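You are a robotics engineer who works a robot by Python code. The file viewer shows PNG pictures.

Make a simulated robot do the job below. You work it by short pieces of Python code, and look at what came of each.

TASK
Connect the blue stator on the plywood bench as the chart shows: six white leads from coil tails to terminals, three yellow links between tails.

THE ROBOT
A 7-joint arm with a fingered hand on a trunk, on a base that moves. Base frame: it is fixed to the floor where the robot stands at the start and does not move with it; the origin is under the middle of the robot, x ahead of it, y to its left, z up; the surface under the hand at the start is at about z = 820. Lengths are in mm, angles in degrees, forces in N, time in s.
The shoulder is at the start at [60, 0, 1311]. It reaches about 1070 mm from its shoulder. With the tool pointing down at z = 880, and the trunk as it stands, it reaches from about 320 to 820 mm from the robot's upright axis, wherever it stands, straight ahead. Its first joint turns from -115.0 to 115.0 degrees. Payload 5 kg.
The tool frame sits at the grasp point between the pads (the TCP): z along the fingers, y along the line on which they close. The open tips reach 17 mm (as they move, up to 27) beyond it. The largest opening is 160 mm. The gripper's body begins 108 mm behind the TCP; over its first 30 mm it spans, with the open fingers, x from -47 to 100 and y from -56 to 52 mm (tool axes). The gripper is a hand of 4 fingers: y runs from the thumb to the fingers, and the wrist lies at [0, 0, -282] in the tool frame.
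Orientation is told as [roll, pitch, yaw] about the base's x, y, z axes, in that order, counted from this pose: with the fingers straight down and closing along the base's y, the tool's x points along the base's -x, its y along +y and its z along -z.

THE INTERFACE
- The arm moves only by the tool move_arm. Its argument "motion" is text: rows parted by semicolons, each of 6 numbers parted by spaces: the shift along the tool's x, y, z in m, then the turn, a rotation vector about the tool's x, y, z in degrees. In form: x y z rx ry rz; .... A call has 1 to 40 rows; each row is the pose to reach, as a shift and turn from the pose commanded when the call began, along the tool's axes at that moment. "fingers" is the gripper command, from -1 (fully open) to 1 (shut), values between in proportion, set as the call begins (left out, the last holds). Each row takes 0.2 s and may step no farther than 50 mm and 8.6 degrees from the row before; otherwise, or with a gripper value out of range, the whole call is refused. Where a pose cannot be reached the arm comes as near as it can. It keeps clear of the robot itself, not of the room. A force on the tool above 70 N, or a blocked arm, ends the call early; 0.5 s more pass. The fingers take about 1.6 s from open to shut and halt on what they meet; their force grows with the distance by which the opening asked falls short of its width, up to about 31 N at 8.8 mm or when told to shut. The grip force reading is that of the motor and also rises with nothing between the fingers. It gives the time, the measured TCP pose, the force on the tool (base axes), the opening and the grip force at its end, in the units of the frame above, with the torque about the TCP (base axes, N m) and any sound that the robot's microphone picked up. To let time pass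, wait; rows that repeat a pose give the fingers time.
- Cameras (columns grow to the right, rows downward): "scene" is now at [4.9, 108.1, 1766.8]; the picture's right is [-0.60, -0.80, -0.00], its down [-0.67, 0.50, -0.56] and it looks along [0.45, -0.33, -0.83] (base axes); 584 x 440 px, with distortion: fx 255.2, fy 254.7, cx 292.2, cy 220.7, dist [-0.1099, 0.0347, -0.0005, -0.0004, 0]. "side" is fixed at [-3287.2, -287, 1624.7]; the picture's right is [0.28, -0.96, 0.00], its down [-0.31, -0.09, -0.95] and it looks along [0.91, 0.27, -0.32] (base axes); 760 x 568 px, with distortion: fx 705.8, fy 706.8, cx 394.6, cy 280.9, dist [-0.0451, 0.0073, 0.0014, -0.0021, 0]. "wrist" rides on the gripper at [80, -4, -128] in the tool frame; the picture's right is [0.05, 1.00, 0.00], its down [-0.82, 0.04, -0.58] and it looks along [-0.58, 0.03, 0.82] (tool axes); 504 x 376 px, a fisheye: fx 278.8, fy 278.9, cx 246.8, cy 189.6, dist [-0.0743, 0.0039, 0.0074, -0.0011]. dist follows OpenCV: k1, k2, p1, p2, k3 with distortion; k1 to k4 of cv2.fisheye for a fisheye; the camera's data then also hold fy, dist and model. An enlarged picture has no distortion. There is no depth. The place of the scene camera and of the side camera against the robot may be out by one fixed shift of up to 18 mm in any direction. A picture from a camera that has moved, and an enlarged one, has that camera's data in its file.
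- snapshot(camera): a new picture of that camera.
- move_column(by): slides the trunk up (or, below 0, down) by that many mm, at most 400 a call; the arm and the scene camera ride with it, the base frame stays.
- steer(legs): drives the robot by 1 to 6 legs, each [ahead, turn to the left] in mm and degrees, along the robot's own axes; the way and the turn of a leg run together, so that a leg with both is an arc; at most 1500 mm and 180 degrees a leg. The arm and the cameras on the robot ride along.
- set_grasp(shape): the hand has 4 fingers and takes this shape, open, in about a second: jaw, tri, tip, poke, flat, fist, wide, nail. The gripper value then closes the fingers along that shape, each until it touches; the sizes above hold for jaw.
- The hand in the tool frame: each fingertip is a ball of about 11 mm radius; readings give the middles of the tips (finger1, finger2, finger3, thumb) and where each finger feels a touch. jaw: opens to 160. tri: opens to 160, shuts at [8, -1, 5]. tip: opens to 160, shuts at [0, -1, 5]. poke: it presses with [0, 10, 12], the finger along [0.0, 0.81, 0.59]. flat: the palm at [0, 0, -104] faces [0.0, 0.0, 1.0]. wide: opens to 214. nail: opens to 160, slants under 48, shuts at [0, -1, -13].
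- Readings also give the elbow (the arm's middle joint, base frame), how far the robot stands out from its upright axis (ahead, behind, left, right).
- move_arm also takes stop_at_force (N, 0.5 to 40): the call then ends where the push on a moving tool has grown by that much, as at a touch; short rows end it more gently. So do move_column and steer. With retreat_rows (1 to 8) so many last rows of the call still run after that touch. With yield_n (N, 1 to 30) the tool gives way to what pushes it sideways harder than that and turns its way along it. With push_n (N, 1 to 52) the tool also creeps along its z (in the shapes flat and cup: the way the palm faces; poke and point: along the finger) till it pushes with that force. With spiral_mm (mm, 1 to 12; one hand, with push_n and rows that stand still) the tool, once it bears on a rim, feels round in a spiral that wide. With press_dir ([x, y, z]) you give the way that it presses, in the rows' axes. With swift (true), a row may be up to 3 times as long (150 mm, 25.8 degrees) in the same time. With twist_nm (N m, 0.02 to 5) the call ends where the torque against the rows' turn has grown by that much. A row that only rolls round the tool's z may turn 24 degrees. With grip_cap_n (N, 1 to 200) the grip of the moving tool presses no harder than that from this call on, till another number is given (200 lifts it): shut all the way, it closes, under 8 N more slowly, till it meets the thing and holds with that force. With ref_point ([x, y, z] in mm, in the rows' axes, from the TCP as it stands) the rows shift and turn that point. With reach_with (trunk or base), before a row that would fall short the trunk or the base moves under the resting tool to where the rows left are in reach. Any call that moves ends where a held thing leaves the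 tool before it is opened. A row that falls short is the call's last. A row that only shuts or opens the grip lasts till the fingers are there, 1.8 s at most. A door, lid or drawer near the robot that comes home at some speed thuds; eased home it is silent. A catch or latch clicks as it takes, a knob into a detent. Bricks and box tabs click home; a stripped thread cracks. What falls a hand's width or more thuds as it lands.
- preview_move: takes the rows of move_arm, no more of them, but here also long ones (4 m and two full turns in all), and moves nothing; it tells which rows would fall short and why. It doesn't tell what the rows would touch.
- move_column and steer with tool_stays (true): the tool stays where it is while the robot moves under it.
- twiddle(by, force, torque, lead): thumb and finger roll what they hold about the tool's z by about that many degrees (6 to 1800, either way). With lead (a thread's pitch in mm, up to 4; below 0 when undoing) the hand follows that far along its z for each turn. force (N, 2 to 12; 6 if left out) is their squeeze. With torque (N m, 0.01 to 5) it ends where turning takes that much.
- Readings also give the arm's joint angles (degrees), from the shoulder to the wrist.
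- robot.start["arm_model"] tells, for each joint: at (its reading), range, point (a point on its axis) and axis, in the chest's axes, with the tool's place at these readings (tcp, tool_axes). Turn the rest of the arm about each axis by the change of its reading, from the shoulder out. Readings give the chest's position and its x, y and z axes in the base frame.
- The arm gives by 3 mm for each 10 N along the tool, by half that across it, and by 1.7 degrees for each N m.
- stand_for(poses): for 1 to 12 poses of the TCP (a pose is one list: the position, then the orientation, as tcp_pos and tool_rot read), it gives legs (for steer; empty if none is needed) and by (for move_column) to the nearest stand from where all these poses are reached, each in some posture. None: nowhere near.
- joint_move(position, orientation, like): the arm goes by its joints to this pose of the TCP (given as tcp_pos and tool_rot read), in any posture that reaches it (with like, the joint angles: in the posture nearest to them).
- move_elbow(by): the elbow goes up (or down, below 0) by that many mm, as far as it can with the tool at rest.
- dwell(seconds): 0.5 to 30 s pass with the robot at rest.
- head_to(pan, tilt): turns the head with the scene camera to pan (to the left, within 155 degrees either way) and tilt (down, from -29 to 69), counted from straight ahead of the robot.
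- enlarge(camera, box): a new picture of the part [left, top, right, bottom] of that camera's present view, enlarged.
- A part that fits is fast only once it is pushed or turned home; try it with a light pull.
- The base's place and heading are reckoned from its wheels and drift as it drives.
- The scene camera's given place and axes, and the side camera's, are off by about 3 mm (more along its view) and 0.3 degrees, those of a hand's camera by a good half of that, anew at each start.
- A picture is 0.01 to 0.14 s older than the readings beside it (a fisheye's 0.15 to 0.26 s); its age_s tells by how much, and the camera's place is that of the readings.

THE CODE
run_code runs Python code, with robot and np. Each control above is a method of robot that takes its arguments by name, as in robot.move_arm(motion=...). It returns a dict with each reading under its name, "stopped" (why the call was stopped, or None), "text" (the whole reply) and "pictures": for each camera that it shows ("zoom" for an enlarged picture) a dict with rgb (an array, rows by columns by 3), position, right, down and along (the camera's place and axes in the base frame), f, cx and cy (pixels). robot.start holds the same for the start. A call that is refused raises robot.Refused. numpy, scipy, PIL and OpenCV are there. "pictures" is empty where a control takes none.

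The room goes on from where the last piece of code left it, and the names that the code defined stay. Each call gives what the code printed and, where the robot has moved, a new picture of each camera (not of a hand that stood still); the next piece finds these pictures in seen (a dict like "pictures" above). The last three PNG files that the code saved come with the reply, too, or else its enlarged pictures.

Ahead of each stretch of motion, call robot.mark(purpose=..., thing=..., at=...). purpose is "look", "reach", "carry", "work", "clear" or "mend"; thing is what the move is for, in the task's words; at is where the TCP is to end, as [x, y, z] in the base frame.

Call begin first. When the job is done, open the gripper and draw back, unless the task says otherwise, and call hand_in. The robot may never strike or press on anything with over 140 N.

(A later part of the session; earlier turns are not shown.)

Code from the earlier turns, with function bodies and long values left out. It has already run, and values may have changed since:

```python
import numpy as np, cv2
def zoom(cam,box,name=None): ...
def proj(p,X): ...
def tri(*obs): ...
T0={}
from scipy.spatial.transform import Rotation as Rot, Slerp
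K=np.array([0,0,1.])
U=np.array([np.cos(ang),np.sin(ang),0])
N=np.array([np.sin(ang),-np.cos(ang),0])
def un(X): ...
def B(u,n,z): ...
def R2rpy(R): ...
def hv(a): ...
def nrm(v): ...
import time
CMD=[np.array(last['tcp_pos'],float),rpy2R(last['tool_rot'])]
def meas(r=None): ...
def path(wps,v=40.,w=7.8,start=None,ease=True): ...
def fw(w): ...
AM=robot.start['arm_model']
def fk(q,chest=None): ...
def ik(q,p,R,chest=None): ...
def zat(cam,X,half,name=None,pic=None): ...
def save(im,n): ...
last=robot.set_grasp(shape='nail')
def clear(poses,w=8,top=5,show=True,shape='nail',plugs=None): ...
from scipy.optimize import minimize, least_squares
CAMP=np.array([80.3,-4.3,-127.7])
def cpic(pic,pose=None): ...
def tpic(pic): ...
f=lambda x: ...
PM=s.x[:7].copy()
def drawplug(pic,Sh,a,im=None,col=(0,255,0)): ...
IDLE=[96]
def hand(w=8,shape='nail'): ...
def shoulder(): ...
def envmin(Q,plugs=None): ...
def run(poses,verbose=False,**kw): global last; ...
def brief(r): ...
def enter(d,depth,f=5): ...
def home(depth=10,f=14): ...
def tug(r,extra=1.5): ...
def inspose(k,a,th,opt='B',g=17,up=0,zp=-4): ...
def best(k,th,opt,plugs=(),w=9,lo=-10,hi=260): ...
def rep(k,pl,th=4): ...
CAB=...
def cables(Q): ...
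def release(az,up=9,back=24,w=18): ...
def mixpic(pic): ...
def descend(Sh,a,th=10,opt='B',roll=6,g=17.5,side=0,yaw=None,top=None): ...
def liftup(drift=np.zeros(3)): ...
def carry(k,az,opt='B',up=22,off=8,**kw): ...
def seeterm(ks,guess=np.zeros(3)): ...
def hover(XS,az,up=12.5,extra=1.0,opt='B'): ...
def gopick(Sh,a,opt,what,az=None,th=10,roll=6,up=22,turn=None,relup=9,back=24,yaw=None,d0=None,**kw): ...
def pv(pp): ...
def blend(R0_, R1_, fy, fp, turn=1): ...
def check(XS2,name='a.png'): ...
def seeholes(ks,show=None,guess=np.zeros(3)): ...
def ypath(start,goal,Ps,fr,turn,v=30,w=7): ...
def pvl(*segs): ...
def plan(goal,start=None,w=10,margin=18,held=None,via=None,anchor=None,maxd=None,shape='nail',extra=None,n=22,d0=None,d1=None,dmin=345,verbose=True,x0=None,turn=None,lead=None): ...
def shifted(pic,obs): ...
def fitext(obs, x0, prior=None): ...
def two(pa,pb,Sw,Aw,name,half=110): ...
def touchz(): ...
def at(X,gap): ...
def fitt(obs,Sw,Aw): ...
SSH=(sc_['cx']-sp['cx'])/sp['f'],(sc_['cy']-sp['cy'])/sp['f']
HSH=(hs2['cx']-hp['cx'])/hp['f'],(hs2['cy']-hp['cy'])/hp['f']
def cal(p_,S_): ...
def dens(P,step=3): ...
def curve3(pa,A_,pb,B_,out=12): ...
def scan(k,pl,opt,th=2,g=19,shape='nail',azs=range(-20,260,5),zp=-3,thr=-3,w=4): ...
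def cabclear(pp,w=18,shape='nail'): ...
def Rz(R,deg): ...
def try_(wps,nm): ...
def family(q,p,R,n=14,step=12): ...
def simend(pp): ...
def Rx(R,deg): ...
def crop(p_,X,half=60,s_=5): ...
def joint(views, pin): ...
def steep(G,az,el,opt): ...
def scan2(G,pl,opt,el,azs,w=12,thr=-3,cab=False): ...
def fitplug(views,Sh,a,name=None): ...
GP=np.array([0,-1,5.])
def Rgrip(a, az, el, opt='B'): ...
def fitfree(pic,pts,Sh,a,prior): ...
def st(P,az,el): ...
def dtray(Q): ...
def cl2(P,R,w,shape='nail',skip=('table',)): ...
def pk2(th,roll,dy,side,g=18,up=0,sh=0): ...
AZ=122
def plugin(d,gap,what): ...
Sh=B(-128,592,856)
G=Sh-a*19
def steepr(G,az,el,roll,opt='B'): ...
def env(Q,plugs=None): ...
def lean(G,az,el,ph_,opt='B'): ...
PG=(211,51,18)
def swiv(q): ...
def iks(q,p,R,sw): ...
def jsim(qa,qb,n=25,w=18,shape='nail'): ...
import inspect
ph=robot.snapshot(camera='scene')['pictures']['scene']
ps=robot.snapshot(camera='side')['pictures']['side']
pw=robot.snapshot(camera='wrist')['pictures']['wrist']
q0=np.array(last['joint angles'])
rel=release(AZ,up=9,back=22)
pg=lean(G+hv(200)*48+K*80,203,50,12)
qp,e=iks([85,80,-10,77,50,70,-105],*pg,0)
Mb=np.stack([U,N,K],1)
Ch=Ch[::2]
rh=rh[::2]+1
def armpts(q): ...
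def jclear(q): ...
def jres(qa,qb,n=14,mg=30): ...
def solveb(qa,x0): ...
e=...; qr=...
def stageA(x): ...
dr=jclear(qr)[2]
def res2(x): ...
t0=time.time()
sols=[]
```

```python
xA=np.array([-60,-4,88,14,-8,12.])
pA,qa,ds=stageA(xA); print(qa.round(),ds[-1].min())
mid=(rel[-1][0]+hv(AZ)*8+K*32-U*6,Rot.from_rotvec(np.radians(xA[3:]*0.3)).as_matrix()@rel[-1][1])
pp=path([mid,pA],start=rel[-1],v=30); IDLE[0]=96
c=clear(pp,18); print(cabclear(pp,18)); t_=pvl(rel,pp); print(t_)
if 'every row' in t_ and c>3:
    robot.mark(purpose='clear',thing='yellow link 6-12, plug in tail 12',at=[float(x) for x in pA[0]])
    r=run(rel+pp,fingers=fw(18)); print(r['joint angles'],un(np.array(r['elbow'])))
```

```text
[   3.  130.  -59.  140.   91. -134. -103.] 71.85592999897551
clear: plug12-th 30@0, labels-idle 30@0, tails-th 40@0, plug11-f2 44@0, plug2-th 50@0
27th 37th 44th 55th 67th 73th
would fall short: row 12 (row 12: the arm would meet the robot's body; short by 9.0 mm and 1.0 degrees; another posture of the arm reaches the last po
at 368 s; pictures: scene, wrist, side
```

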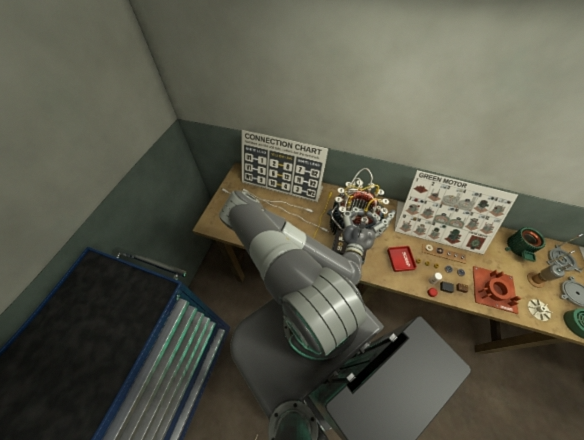

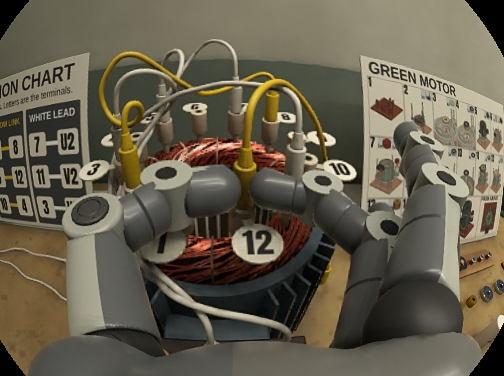

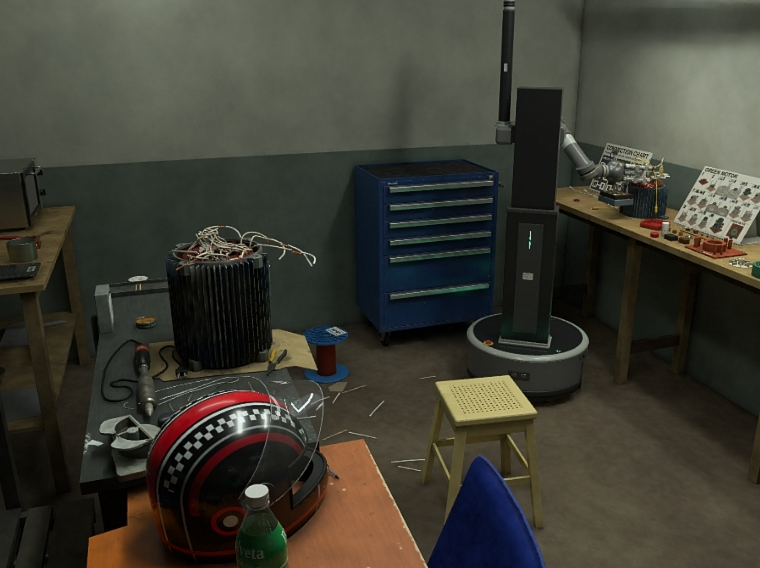

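```python
for xA in ([-60,4,86,12,-8,4.],[-50,6,80,12,-4,4.],[-40,0,75,12,-2,6.]):
    xA=np.array(xA); pA,qa,ds=stageA(xA); print(qa.round(),ds[-1].min())
    mid=(rel[-1][0]+hv(AZ)*8+K*32-U*6,Rot.from_rotvec(np.radians(xA[3:]*0.3)).as_matrix()@rel[-1][1])
    pp=path([mid,pA],start=rel[-1],v=30)
    c=clear(pp,18); print(cabclear(pp,18)); t_=pvl(rel,pp); print(t_)
    if 'every row' in t_ and c>3:
        robot.mark(purpose='clear',thing='yellow link 6-12, plug in tail 12',at=[float(x) for x in pA[0]])
        r=run(rel+pp,fingers=fw(18)); print(r['joint angles'],un(np.array(r['elbow']))); break
```

```text
[   3.  115.  -55.  143.   78. -126. -122.] 62.19388398262982
clear: plug12-th 30@0, labels-th 31@0, tails-th 40@0, plug11-f2 44@0, plug2-th 50@0
27th 36th 41th 50th 59th 63th
every row is in reach
t 371.2 un [ -84.3  521.9 1139.5] err [ 1.1 -0.1  0.7] rot [-0.4  0.1 -0.3] F [0.2, -0.1, -0.5] w 17.8 g 0.0 elbow [ 299.  288. 1220.] q [   5.  111.  -55.  143.   77. -128. -125.] 
[5.0, 111.2, -54.9, 142.9, 77.0, -127.7, -124.7] [ 298.8  287.5 1219.8]
at 371 s; pictures: scene, wrist, side
```

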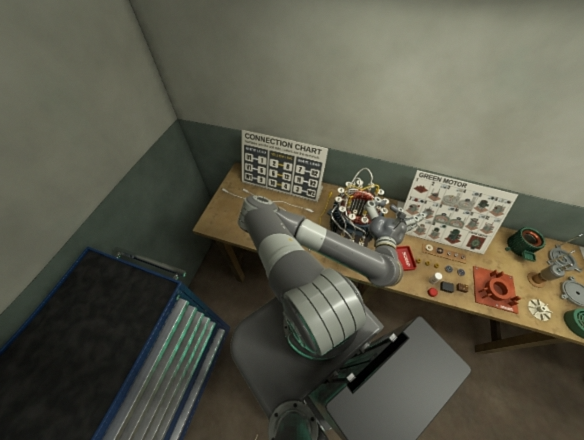

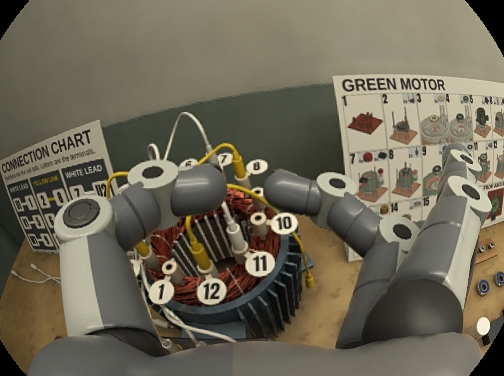

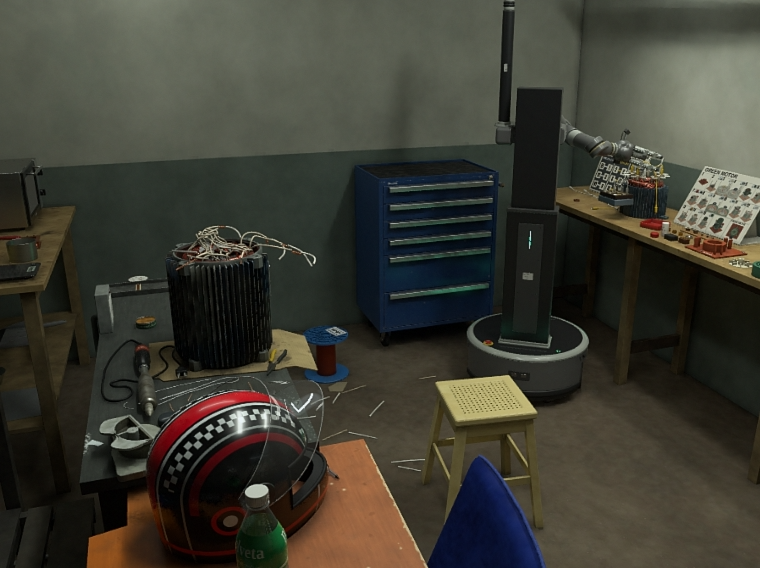

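```python
qa=np.array(last['joint angles'])
def res3(qb):
    o,P=jres(qa,qb,n=12,mg=50)
    return np.r_[o,(qb-qa)*0.03,(qb-qp)*0.10,(P[-1]-pg[0])*0.03,max(0,38-qb[5])*3,np.diff(P,axis=0).ravel()*0.03]
sols=[]
for x0 in ([27,57,-57,105,9,38,-108],[70,45,-10,95,40,38,-110]):
    s=least_squares(res3,np.array(x0,float)+0.5,max_nfev=25,x_scale=10,diff_step=1e-3); qb=s.x; sols.append(qb); o,P=jres(qa,qb)
    pb,Rb=fk(qb)[:2]
    print('cost %.0f'%s.cost,'qb',qb.round(),'swiv',swiv(qb).round(),'viol',o.reshape(-1,4).max(0).round(1),'z',un(Rb[:,2]).round(2),'x',un(Rb[:,0]).round(2),'turn to pg',np.degrees(Rot.from_matrix(pg[1]@Rb.T).magnitude()).round()); jsim(qa,qb)
    q=qb.copy(); o=[]
    for p_,R_ in path([pg,lean(G,*PG)],start=(pb,Rb)):
        q,e=ik(q,p_,R_); o.append(q.round().tolist())
    print(o[::3],o[-1])
```

```text
cost 70 qb [  39.   64.  -50.   98.   19.   38. -105.] swiv 45.0 viol [0.  1.3 0.  3.8] z [-0.5 -0.1 -0.9] x [ 0.5 -0.8 -0.1] turn to pg 94.0
[[-83.0, 523.0, 1139.0], [-150.0, 552.0, 1150.0], [-219.0, 564.0, 1138.0], [-277.0, 563.0, 1108.0], [-314.0, 555.0, 1070.0], [-328.0, 546.0, 1036.0], [-324.0, 538.0, 1016.0], [-306.0, 532.0, 1016.0], [-282.0, 529.0, 1040.0]]
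clear: labels-idle 51@24, stator-idle 53@24, coil-idle 71@24, tray-idle 75@18, tails-idle 78@24
62th 68th 77th 90th 106th 114bo 112bo 113bo 115bo 118bo 116bo 114bo 114bo 110wr 101wr 95wr 91wr 90wr 91wr 85id 80id 75id 63id 52id 45id
[[41.0, 64.0, -49.0, 97.0, 20.0, 41.0, -105.0], [54.0, 62.0, -44.0, 87.0, 22.0, 59.0, -107.0], [64.0, 64.0, -38.0, 82.0, 28.0, 72.0, -106.0], [72.0, 67.0, -31.0, 80.0, 37.0, 79.0, -104.0], [79.0, 72.0, -23.0, 81.0, 50.0, 82.0, -105.0], [78.0, 80.0, -19.0, 77.0, 55.0, 76.0, -112.0]] [78.0, 80.0, -19.0, 77.0, 55.0, 76.0, -112.0]
cost 90 qb [ 31.  47. -56. 108.  40.  38. -87.] swiv 37.0 viol [0.  2.7 0.  3.9] z [-0.3  0.2 -0.9] x [ 0.9 -0.3 -0.3] turn to pg 64.0
[[-83.0, 523.0, 1139.0], [-142.0, 556.0, 1181.0], [-208.0, 566.0, 1198.0], [-265.0, 563.0, 1189.0], [-299.0, 555.0, 1163.0], [-306.0, 551.0, 1133.0], [-286.0, 555.0, 1113.0], [-246.0, 567.0, 1116.0], [-196.0, 582.0, 1149.0]]
clear: labels-idle 62@20, plug12-th 83@0, plug11-th 85@0, plug8-idle 85@22, tails-idle 86@20
62th 74th 91th 112th 119id 120id 122id 120pa 119pa 119pa 119pa 119pa 120pa 121pa 120id 111id 99id 88id 79id 75id 77id 81id 74id 77id 85id
[[34.0, 46.0, -54.0, 107.0, 40.0, 40.0, -88.0], [53.0, 50.0, -41.0, 100.0, 46.0, 57.0, -97.0], [70.0, 62.0, -30.0, 90.0, 49.0, 73.0, -102.0], [79.0, 76.0, -22.0, 79.0, 52.0, 79.0, -109.0]] [78.0, 80.0, -19.0, 77.0, 55.0, 76.0, -112.0]
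at 371 s; pictures: none, as the robot has not moved
```

```python
qb=sols[1]; pb,Rb=fk(qb)[:2]
IDLE[0]=125; print(cl2(pb,Rb,160,'tip')); print(R2rpy(CMD[1]),last['tool_rot'])
robot.mark(purpose='reach',thing='hanging plug of yellow link 6-12',at=[float(x) for x in lean(G,*PG)[0]])
try:
    r=robot.joint_move(position=[float(x) for x in pb],orientation=[float(x) for x in R2rpy(Rb)],like=[float(x) for x in qb]); last=r
    CMD[0],CMD[1]=pb.copy(),Rb.copy(); print(r['text']); brief(r)
except robot.Refused as e: print('refused',e)
```

```text
[(108.5, 'plug8', 'idle'), (119.6, 'poster', 'idle'), (126.0, 'plug7', 'idle')]
[-58.5  73.9  67.9] [-58.7, 74.3, 67.4]
time: 376.8
tcp_pos: [173.2, -589.1, 1149.4]
tool_rot: [4.7, -19.8, -124.7]
contact_force: [0.5, -0.6, 1.1]
torque: [0.02, -0.02, -0.03]
width: 17.8
grip_force: 0.2
shape: nail
fingertips: [[29.8, 124.5, -14.4], [-0.1, 19.0, -12.5], [-29.9, 124.3, -15.2], [-0.2, -22.2, -12.3]]
joint angles: [30.2, 47.1, -56.5, 108.4, 40.0, 38.2, -87.3]
elbow: [303.1, -180.6, 1628.1]
trunk travel left (down, up): [-990.0, 0.0]
robot x, y, heading: [-1.0, 2.5, -0.1]
stands out: [385.0, 302.0, 345.0, 692.0]
chest position: [0.4, -1.4, 1380.4]
chest axes: [[1.0, 0.0, -0.0001], [0.0, 1.0, 0.0001], [0.0001, -0.0001, 1.0]]
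head pan, tilt: [-36.7, 56.2]
t 376.8 un [-197.   581.6 1149.4] err [-1.4 -0.8  0.2] rot [0.1 0.3 0.2] F [0.5, -0.6, 1.1] w 17.8 g 0.2 elbow [ 144.  322. 1628.] q [ 30.  47. -56. 108.  40.  38. -87.]
at 377 s; pictures: scene, wrist, side
```

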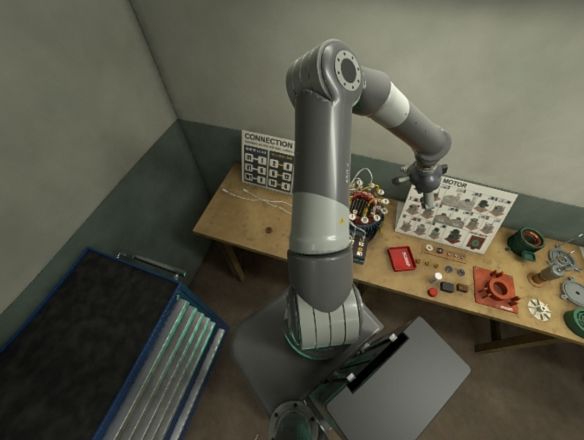

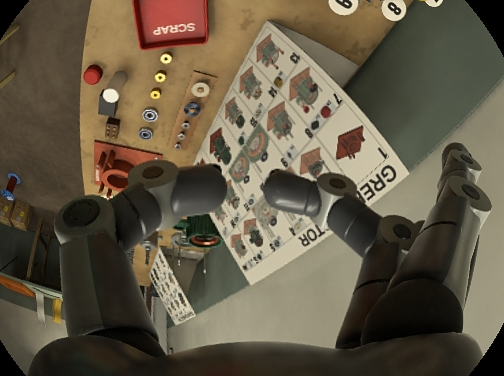

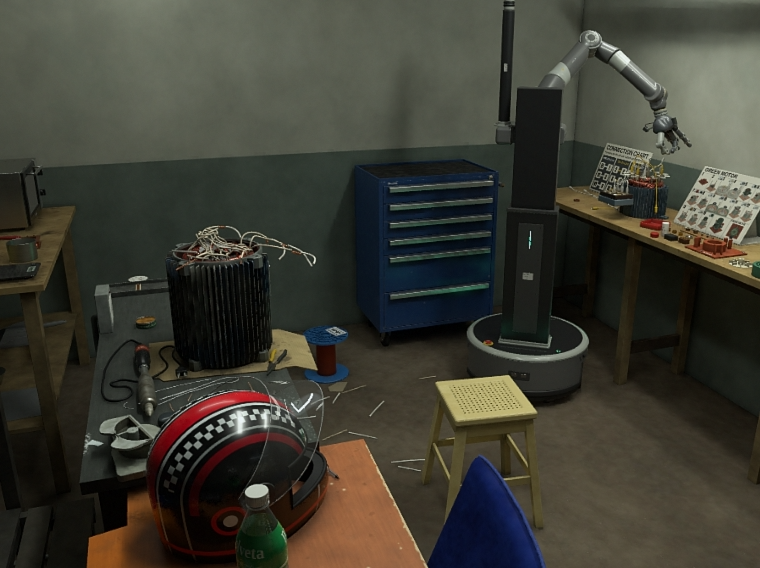

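```python
pk_=lean(G,*PG); pin_=lean(G+K*70,*PG)
IDLE[0]=125
wp=plan(pg,w=26,shape='tip',extra=cables,margin=25,d1=-K*0.7-hv(200)*0.3)
pp=path(wp,v=32,w=7.5); print(len(pp)); c=clear(pp,26,shape='tip'); print(cabclear(pp,26,'tip')); clear(pp[:5],160,shape='tip')
t_=pvl(pp,path([pin_,pk_],start=pg)); print(t_)
if 'every row' in t_ and c>8:
    r=robot.set_grasp(shape='tip'); last=r
    r=run(pp,fingers=fw(26)); time.sleep(0.4)
    zp=zat('wrist',G,60,'a.png'); zs=zat('side',G+K*60,40,'b.png'); print(r['fingertips'])
```

```text
cost 8.3 mid [[-195.0, 580.0, 1099.0], [-193.0, 578.0, 1049.0], [-189.0, 577.0, 1001.0]]
10
clear: poster-idle 18@9, stator-th 52@9, labels-f2 65@5, coil-f2 77@9, tails-f2 92@9
88id 84id 82id 84id 77f2 69f2 60f2 51f2 46f2 43f2
clear: poster-idle 66@4, labels-f2 74@4, plug8-idle 94@3, tails-f2 103@4, coil-f2 111@4
every row is in reach
t 380.2 un [-177.2  577.7  959.2] err [ 0.3 -1.3  0.2] rot [ 0.2 -0.   0.1] F [0.2, -0.7, -0.3] w 29.3 g 3.9 elbow [-123.  373. 1471.] q [  79.   72.  -24.   81.   49.   83. -103.] 
[[29.8, 124.5, -14.4], [-0.2, 22.3, 5.7], [-29.9, 124.3, -15.2], [0.0, -28.6, 4.0]]
at 380 s; pictures: scene, wrist, side, a.png, b.png
```

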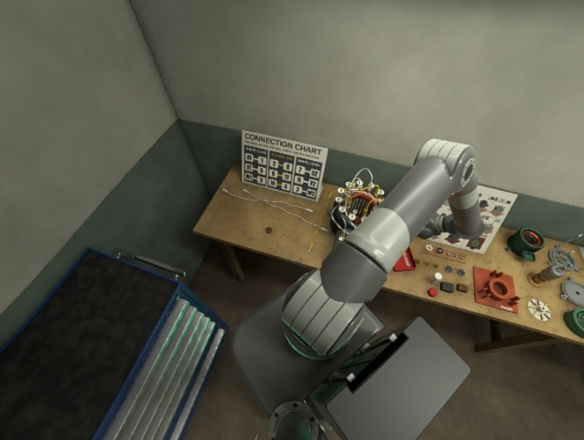

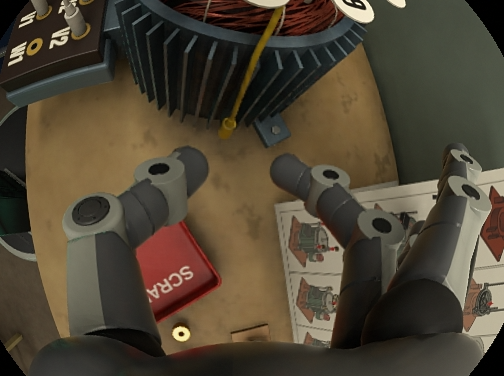

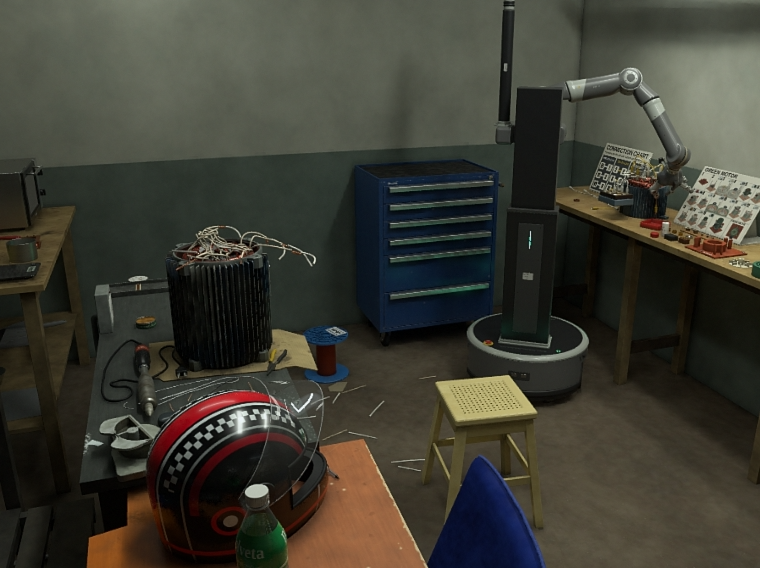

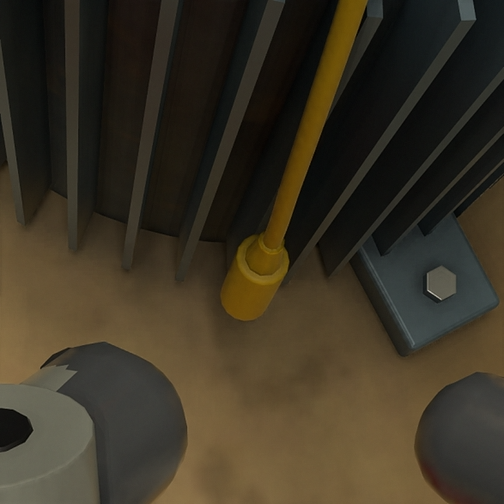

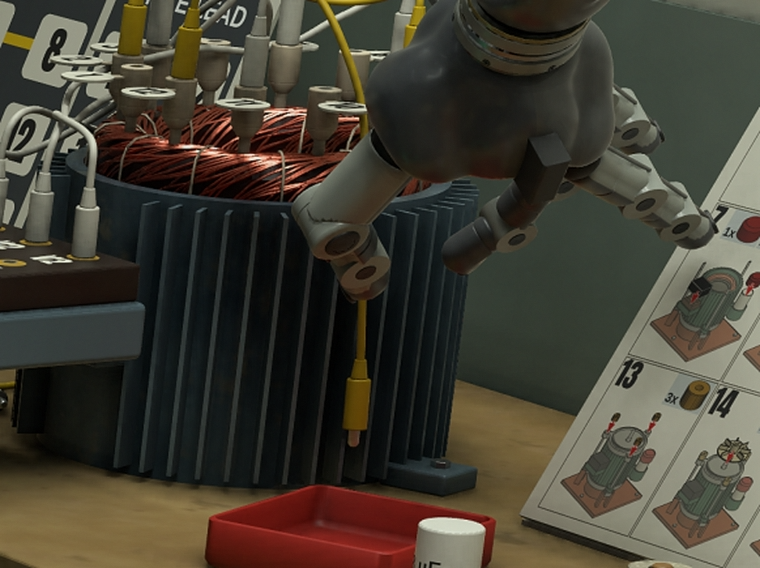

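```python
print(SSH,HSH,GP,PM)
zsc=cal(zs,SSH)
for nm_,pc in (('true',zp),('cmd',cpic(zp)),('mix',mixpic(zp))):
    a1=tri([(pc,(262,262)),(zsc,(358,380))]) if False else None
```

```text
(np.float64(-0.0012148612228090867), np.float64(-0.0012084664889460367)) (np.float64(0.001419465494029469), np.float64(-0.007146063209309219)) [ 0. -1.  5.] [ 6.  25.8  5.9 36.6  2.7  7.   2.6]
at 380 s; pictures: none, as the robot has not moved
```

```python
pc=mixpic(zp)
Xr,e1=tri((pc,263,262),(zsc,358.5,380)); Xf,e2=tri((pc,247,297),(zsc,355.5,427)); print(un(Xr),e1,un(Xf),e2,np.linalg.norm(Xr-Xf))
a=nrm(Xf-Xr); Sh=(Xr+Xf)/2+a*12.9; print(un(Sh),un(a*100),'old G',un(G),'r',np.linalg.norm(un(Sh)[:2]-np.array([-4.6,611.5])))
save(drawplug(pc,Sh,a),'a.png'); save(drawplug(zsc,Sh,a),'b.png')
G=Sh-a*19
for PG_ in [(211,51,18),(208,48,15),(206,45,15),(211,45,20),(205,40,18),(215,55,18),(200,45,10),(200,52,15)]:
    print(PG_,cl2(*lean(G,*PG_),24,'tip',skip=()))
```

```text
[-126.8  591.1  882.6] [0.13, 0.13] [-128.1  591.6  858.1] [0.33, 0.33] 24.576626245669058
[-128.1  591.6  857.5] [ -5.1   1.7 -99.9] old G [-128.  592.  875.] r 125.1309077298071
(211, 51, 18) [(1.6, 'stator', 'f2'), (6.0, 'poster', 'idle'), (31.0, 'labels', 'cam')]
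(208, 48, 15) [(-0.5, 'poster', 'idle'), (2.8, 'stator', 'f2'), (30.6, 'labels', 'cam')]
(206, 45, 15) [(-3.3, 'poster', 'idle'), (3.5, 'stator', 'f2'), (36.3, 'labels', 'cam')]
(211, 45, 20) [(1.5, 'stator', 'f2'), (4.9, 'poster', 'idle'), (36.6, 'tray', 'th')]
(205, 40, 18) [(-4.6, 'poster', 'idle'), (3.8, 'stator', 'f2'), (37.6, 'table', 'th')]
(215, 55, 18) [(0.1, 'stator', 'f2'), (12.3, 'poster', 'idle'), (26.2, 'labels', 'cam')]
(200, 45, 10) [(-11.8, 'poster', 'idle'), (1.8, 'stator', 'th'), (29.0, 'labels', 'cam')]
(200, 52, 15) [(-10.7, 'poster', 'idle'), (1.7, 'stator', 'th'), (19.2, 'labels', 'cam')]
at 380 s; pictures: a.png, b.png
```

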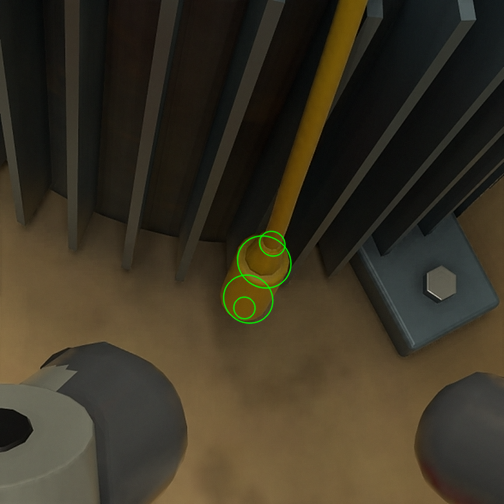

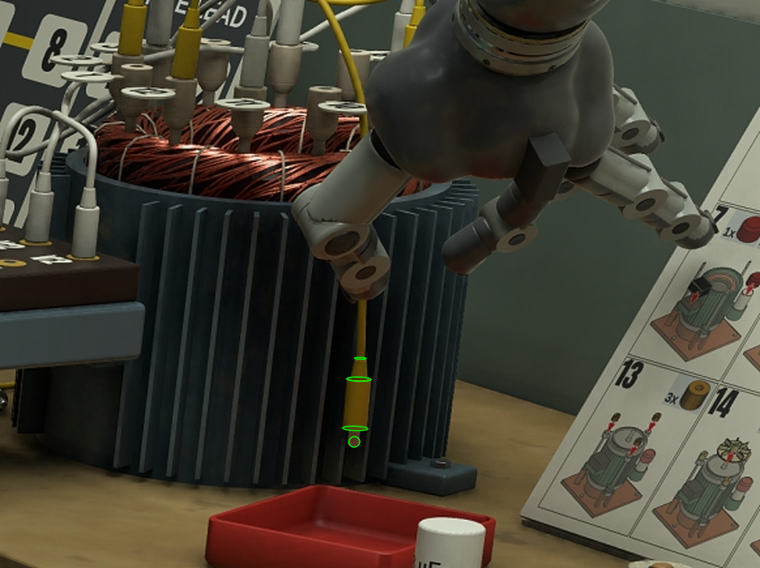

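```python
IDLE[0]=100
for ph_ in (0,9,18):
  for el in (40,51):
    o=[]
    for az in range(170,250,10):
        P,R=lean(T0[6]+K*19,az,el,ph_); c=cl2(P,R,12,'tip'); c2=cl2(P,R,22,'tip')
        o.append('%d:%.0f/%.0f(%s-%s) c%s'%(az,c[0][0],c2[0][0],c[0][1],c[0][2],cabclear([(P,R)],12,'tip')))
    print(ph_,el,' | '.join(o))
IDLE[0]=125
z_=zat('scene',B(0,640,1050),32,'a.png'); z2=zat('side',B(0,640,1050),32,'b.png')
```

```text
0 40 170:-1/-2(plug7-f2) c-18th | 180:5/2(plug5-th) c-17th | 190:7/5(plug5-th) c-18th | 200:10/9(tails-f2) c-14th | 210:10/10(tails-f2) c-9th | 220:10/10(tails-f2) c-9th | 230:10/10(tails-f2) c-11th | 240:6/7(plug8-th) c-14th
0 51 170:0/-2(plug5-th) c-16th | 180:4/1(plug5-th) c-19th | 190:7/5(plug5-th) c-17th | 200:9/9(tails-f2) c-17th | 210:9/10(tails-f2) c-17th | 220:9/10(tails-f2) c-15th | 230:9/10(tails-f2) c-15th | 240:9/10(tails-f2) c-17th
9 40 170:-3/-2(plug7-f2) c-18th | 180:3/2(plug7-f2) c-17th | 190:7/5(plug5-th) c-20th | 200:7/9(tails-th) c-11th | 210:7/10(tails-th) c-2th | 220:7/10(tails-th) c-0th | 230:7/10(tails-th) c-3th | 240:3/4(plug8-th) c-10th
9 51 170:-0/-3(plug5-th) c-19th | 180:4/2(plug5-th) c-19th | 190:7/5(plug5-th) c-18th | 200:8/9(tails-th) c-17th | 210:8/10(tails-th) c-11th | 220:8/10(tails-th) c-7th | 230:8/10(tails-th) c-7th | 240:8/10(tails-th) c-11f2
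18 40 170:-2/-2(plug7-f2) c-17th | 180:2/2(plug7-f2) c-13th | 190:5/6(tails-th) c-20th | 200:5/7(tails-th) c-9th | 210:5/7(tails-th) c2f2 | 220:5/7(tails-th) c-0f2 | 230:5/7(tails-th) c-3f2 | 240:0/3(plug8-th) c-8f2
18 51 170:-0/-2(plug5-th) c-19th | 180:4/2(plug5-th) c-16th | 190:5/5(tails-th) c-14th | 200:5/7(tails-th) c-20th | 210:5/7(tails-th) c-9th | 220:5/7(tails-th) c-8f2 | 230:5/7(tails-th) c-11f2 | 240:5/7(tails-th) c-15f2
at 380 s; pictures: a.png, b.png
```

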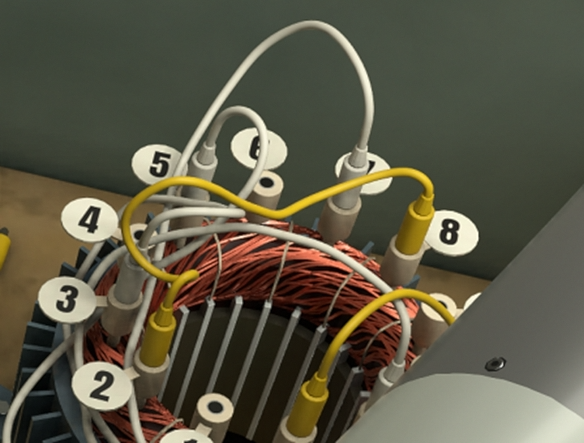

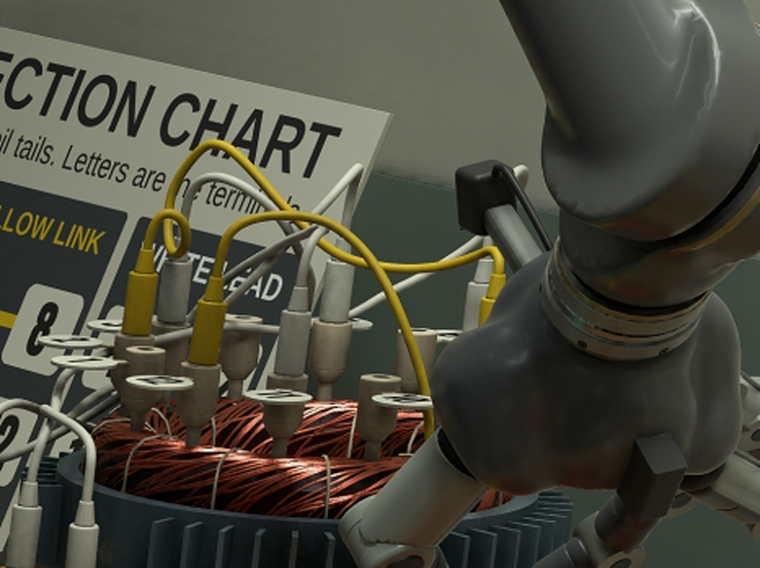

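```python
for PG_ in [(212,43,19),(213,42,19),(213,43,17),(214,42,16)]: print(PG_,cl2(*lean(G,*PG_),22,'tip',skip=()))
PG=(213,43,18)
pk_=lean(G+hv(206)*0.5,*PG); pin_=lean(G+K*50+hv(206)*4,*PG)
pp=path([lean(G+K*70+hv(205)*22,210,46,16),pin_,lean(G+K*25+hv(206)*1.5,*PG),pk_],v=14,w=4)
c=clear(pp,22,shape='tip'); t_=pv(pp); print(t_,len(pp))
if 'every row' in t_ and c>0:
    k=max(i for i,(p_,R_) in enumerate(pp) if p_[2]>pk_[0][2]+22)
    r=run(pp,fingers=fw(22),stop_at_force=4); time.sleep(0.4)
    zp=zoom('wrist',[195,115,299,219],'a.png'); zs=zat('side',G+K*20,25,'b.png'); print(r['fingertips'],r['stopped'])
```

```text
(212, 43, 19) [(1.0, 'stator', 'f2'), (4.7, 'poster', 'idle'), (35.7, 'tray', 'th')]
(213, 42, 19) [(0.6, 'stator', 'f2'), (4.9, 'poster', 'idle'), (34.4, 'tray', 'th')]
(213, 43, 17) [(0.7, 'stator', 'f2'), (3.8, 'poster', 'idle'), (36.9, 'tray', 'th')]
(214, 42, 16) [(0.3, 'stator', 'f2'), (3.7, 'poster', 'idle'), (36.6, 'tray', 'th')]
clear: stator-f2 1@9, poster-idle 4@9, labels-idle 30@4, tray-th 36@9, table-th 38@9
every row is in reach 10
t 384.8 un [-132.9  592.   880.6] err [-1.6  1.1  0.6] rot [-0.1  0.2  0.1] F [-1.2, -2.8, 1.0] w 22.3 g 0.1 elbow [-141.  376. 1374.] q [  83.   86.  -17.   65.   45.   88. -113.] 
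    ['touch: [-, [6.5, 19.1, 19.4], -, -]']
[[29.8, 124.5, -14.4], [-0.2, 22.3, 5.7], [-30.1, 121.2, -12.6], [0.4, -24.4, 4.1]] None
at 385 s; pictures: scene, wrist, side, a.png, b.png
```

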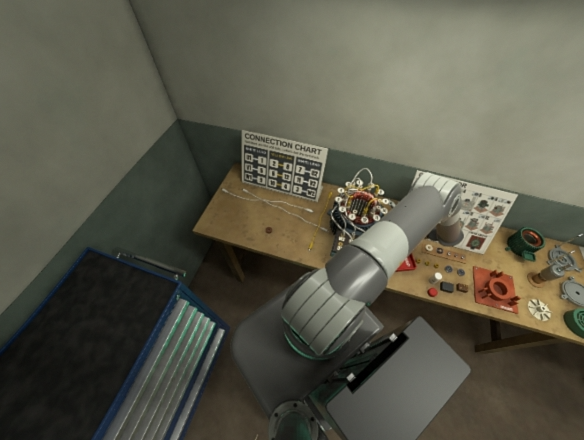

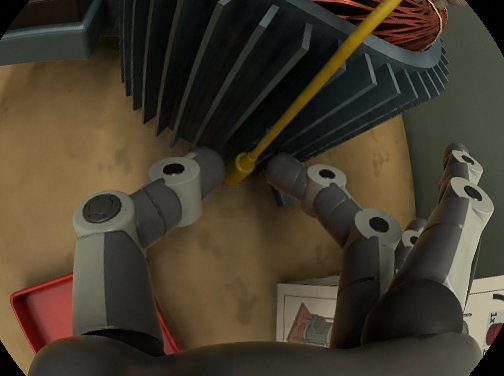

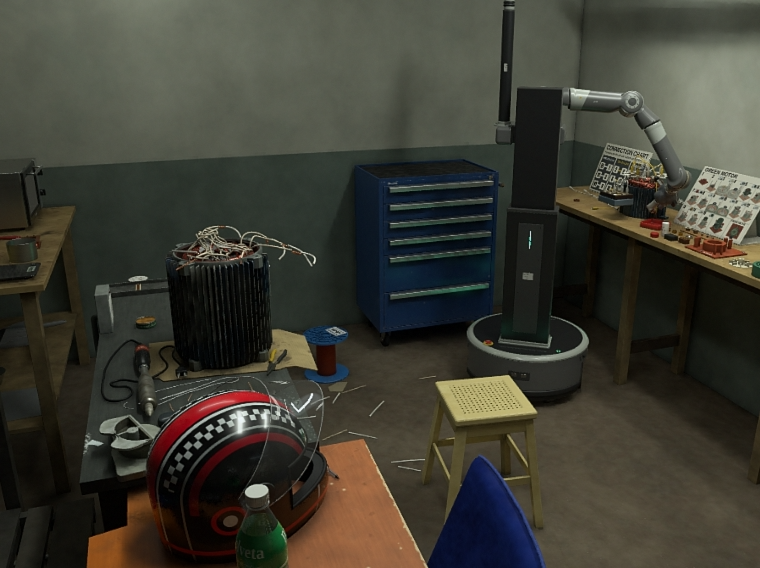

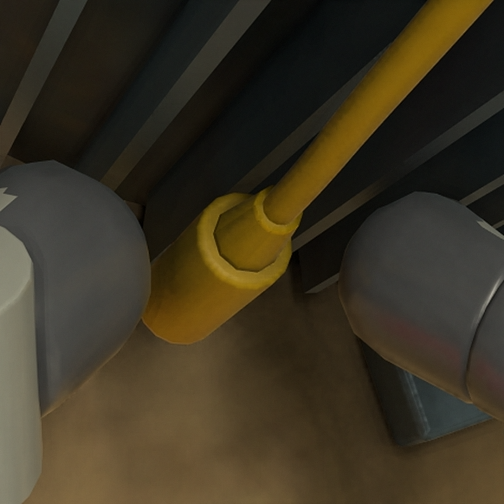

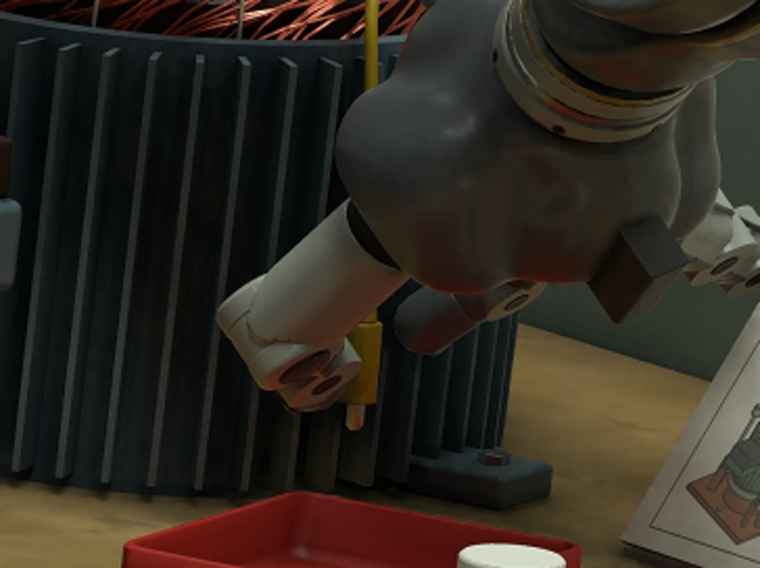

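```python
pts={'rear':[(197,235),(215,200),(240,287),(205,262),(275,275),(292,250)],'front':[(145,322),(165,341),(190,343),(215,335)],'cone':[(255,203),(268,226),(298,218),(288,233)]}
Pm,Rm=meas(last)
St=Rm.T@(Sh-Pm); at_=Rm.T@a; print('pred',St,at_)
tp=tpic(zp)
S2,a2=fitfree(tp,pts,St,at_,lambda S_,a_:list((a_-at_)*30)+[(S_-St)@nrm(St-CAMP)/1.0])
print('tool',S2,a2,'closest to GP',(S2+a2*((GP-S2)@a2))-GP,'g',-(GP-S2)@a2)
save(drawplug(tp,S2,a2),'a.png')
z2=zat('side',B(-230,700,900),45,'b.png'); z3=zat('wrist',B(-220,680,860),90,'c.png')
```

```text
pred [-12.6  -7.7  18.4] [-0.7 -0.3  0.6]
shoulder [-16.2  -0.4  19. ] axis [-77.1 -18.1  61. ] rms 1.1
tool [-13.5  -9.   19. ] [-0.7 -0.3  0.6] closest to GP [ 1.8 -1.8  1.3] g 20.82487687246845
at 385 s; pictures: a.png, b.png, c.png
```

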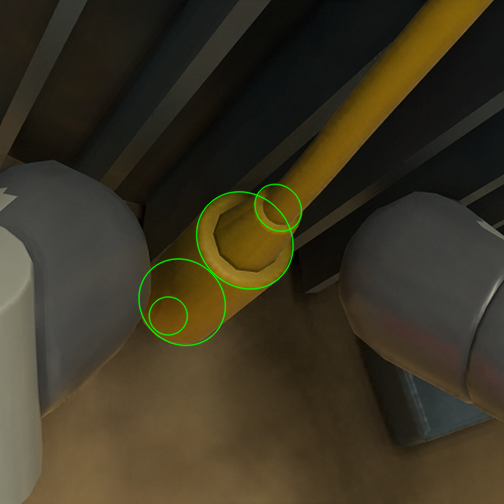

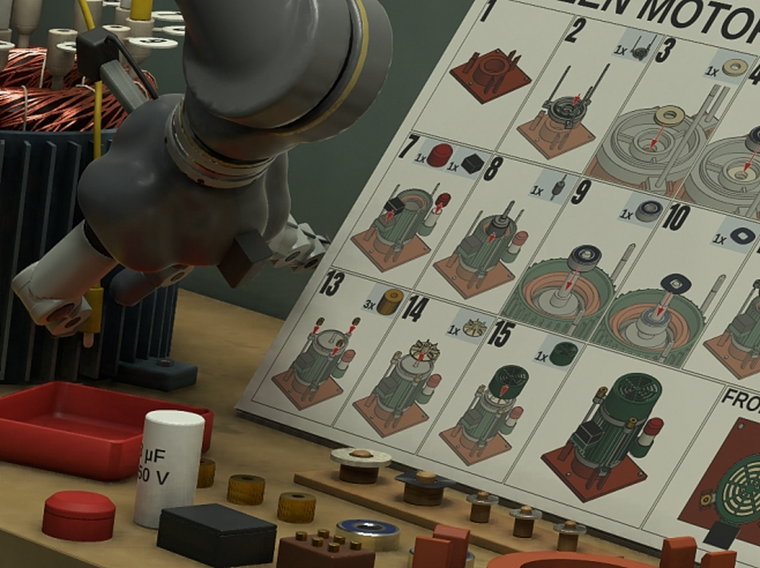

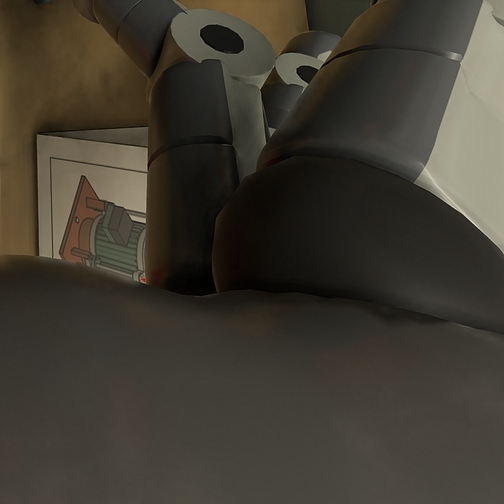

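```python
robot.mark(purpose='reach',thing='hanging plug of yellow link 6-12',at=[float(x) for x in CMD[0]])
r=run([tuple(CMD)]*2,fingers=1,grip_cap_n=12); print(r['fingertips'],r['touch'])
time.sleep(0.3); zp=zoom('wrist',[205,125,289,209],'a.png'); zs=zat('side',G+K*20,25,'b.png')
```

```text
t 386.3 un [-132.   590.9  880.2] err [-0.6 -0.1  0.2] rot [-0.   0.3  0.1] F [-1.8, -2.1, 0.5] w 7.1 g 12.0 elbow [-141.  376. 1374.] q [  83.   86.  -17.   66.   45.   88. -113.] 
    ['mean force: [-2.14, -3.58, 0.51]', 'touch: [-, [3.3, 9.9, 10.6], -, [1.4, -4.2, 8.1]]']
[[29.9, 118.6, -9.8], [-0.3, 14.5, 6.4], [-29.9, 114.3, -6.6], [0.2, -13.6, 4.0]] [None, [3.3, 9.9, 10.6], None, [1.4, -4.2, 8.1]]
at 386 s; pictures: scene, wrist, side, a.png, b.png
```

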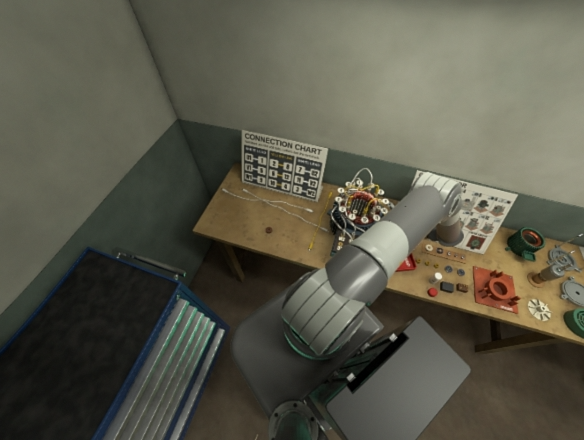

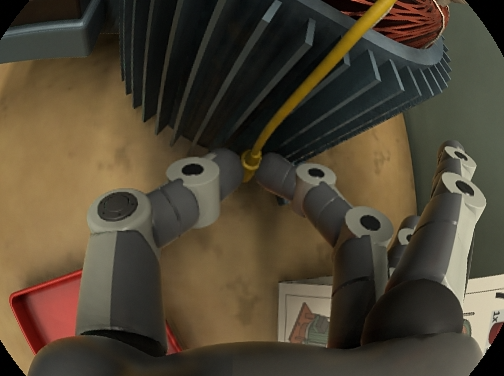

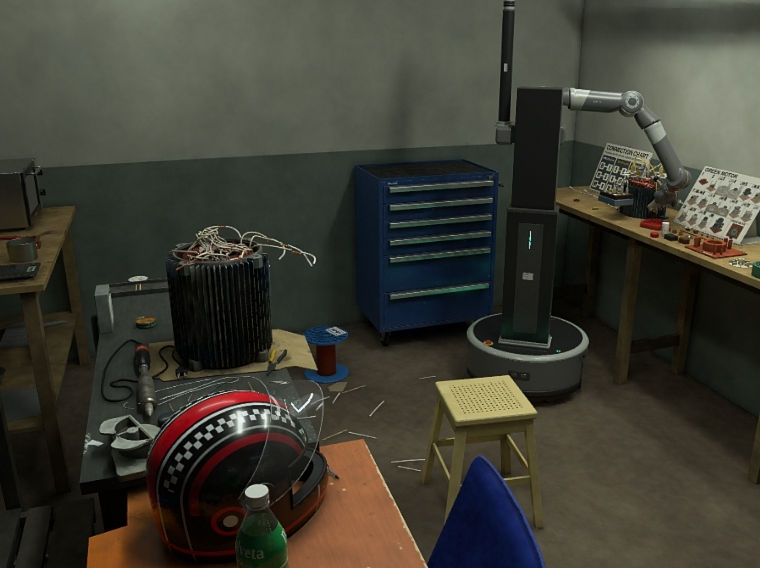

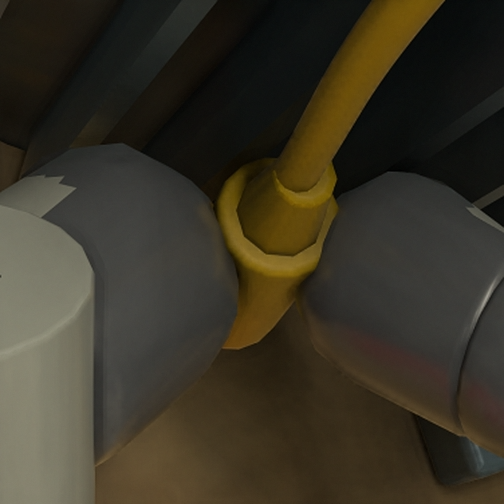

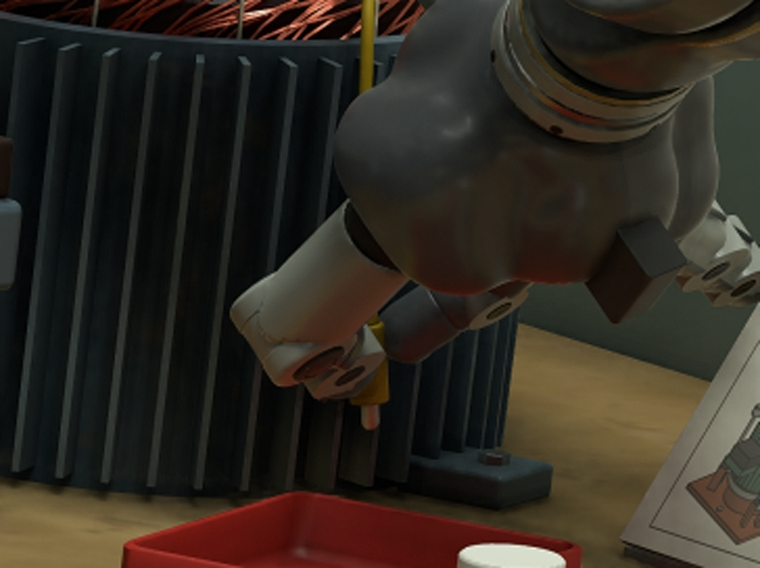

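```python
pts={'rear':[(218,215),(235,172),(262,158),(232,252),(275,278),(310,268),(338,210)],'front':[(222,348),(245,348),(262,338)],'cone':[(276,180),(285,202),(310,209),(333,188),(330,168)]}
tp=tpic(zp); Pm,Rm=meas(last); zsc=cal(zs,SSH)
def pri(S_,a_):
    W=Pm+Rm@(S_+a_*7); q=proj(zsc,W)[0]-np.array([371,421]); W2=Pm+Rm@(S_-a_*25.8); q2=proj(zsc,W2)[0]-np.array([365,322])
    return [q[0]/5,q[1]/5,q2[1]/5]
Ht,At=fitfree(tp,pts,S2,a2,pri); print('tool',Ht,At,'closest to GP',(Ht+At*((GP-Ht)@At))-GP,'g',-(GP-Ht)@At,'el',np.degrees(np.arctan2(At[2],-At[0])),'lean',np.degrees(np.arcsin(At[1])))
save(drawplug(tp,Ht,At),'a.png'); save(drawplug(zsc,Pm+Rm@Ht,Rm@At),'b.png'); print('world',un(Pm+Rm@Ht),un(Rm@At*100))
```

```text
shoulder [-12.   -6.   22.6] axis [-69.5 -30.1  65.3] rms 1.1
tool [-13.3  -2.   22.6] [-0.7 -0.2  0.7] closest to GP [2.7 2.3 3.6] g 21.529799538800138 el 41.34595213307131 lean -8.827400850917382
world [-124.8  596.9  855.6] [ -3.8  15.6 -98.7]
at 386 s; pictures: a.png, b.png
```

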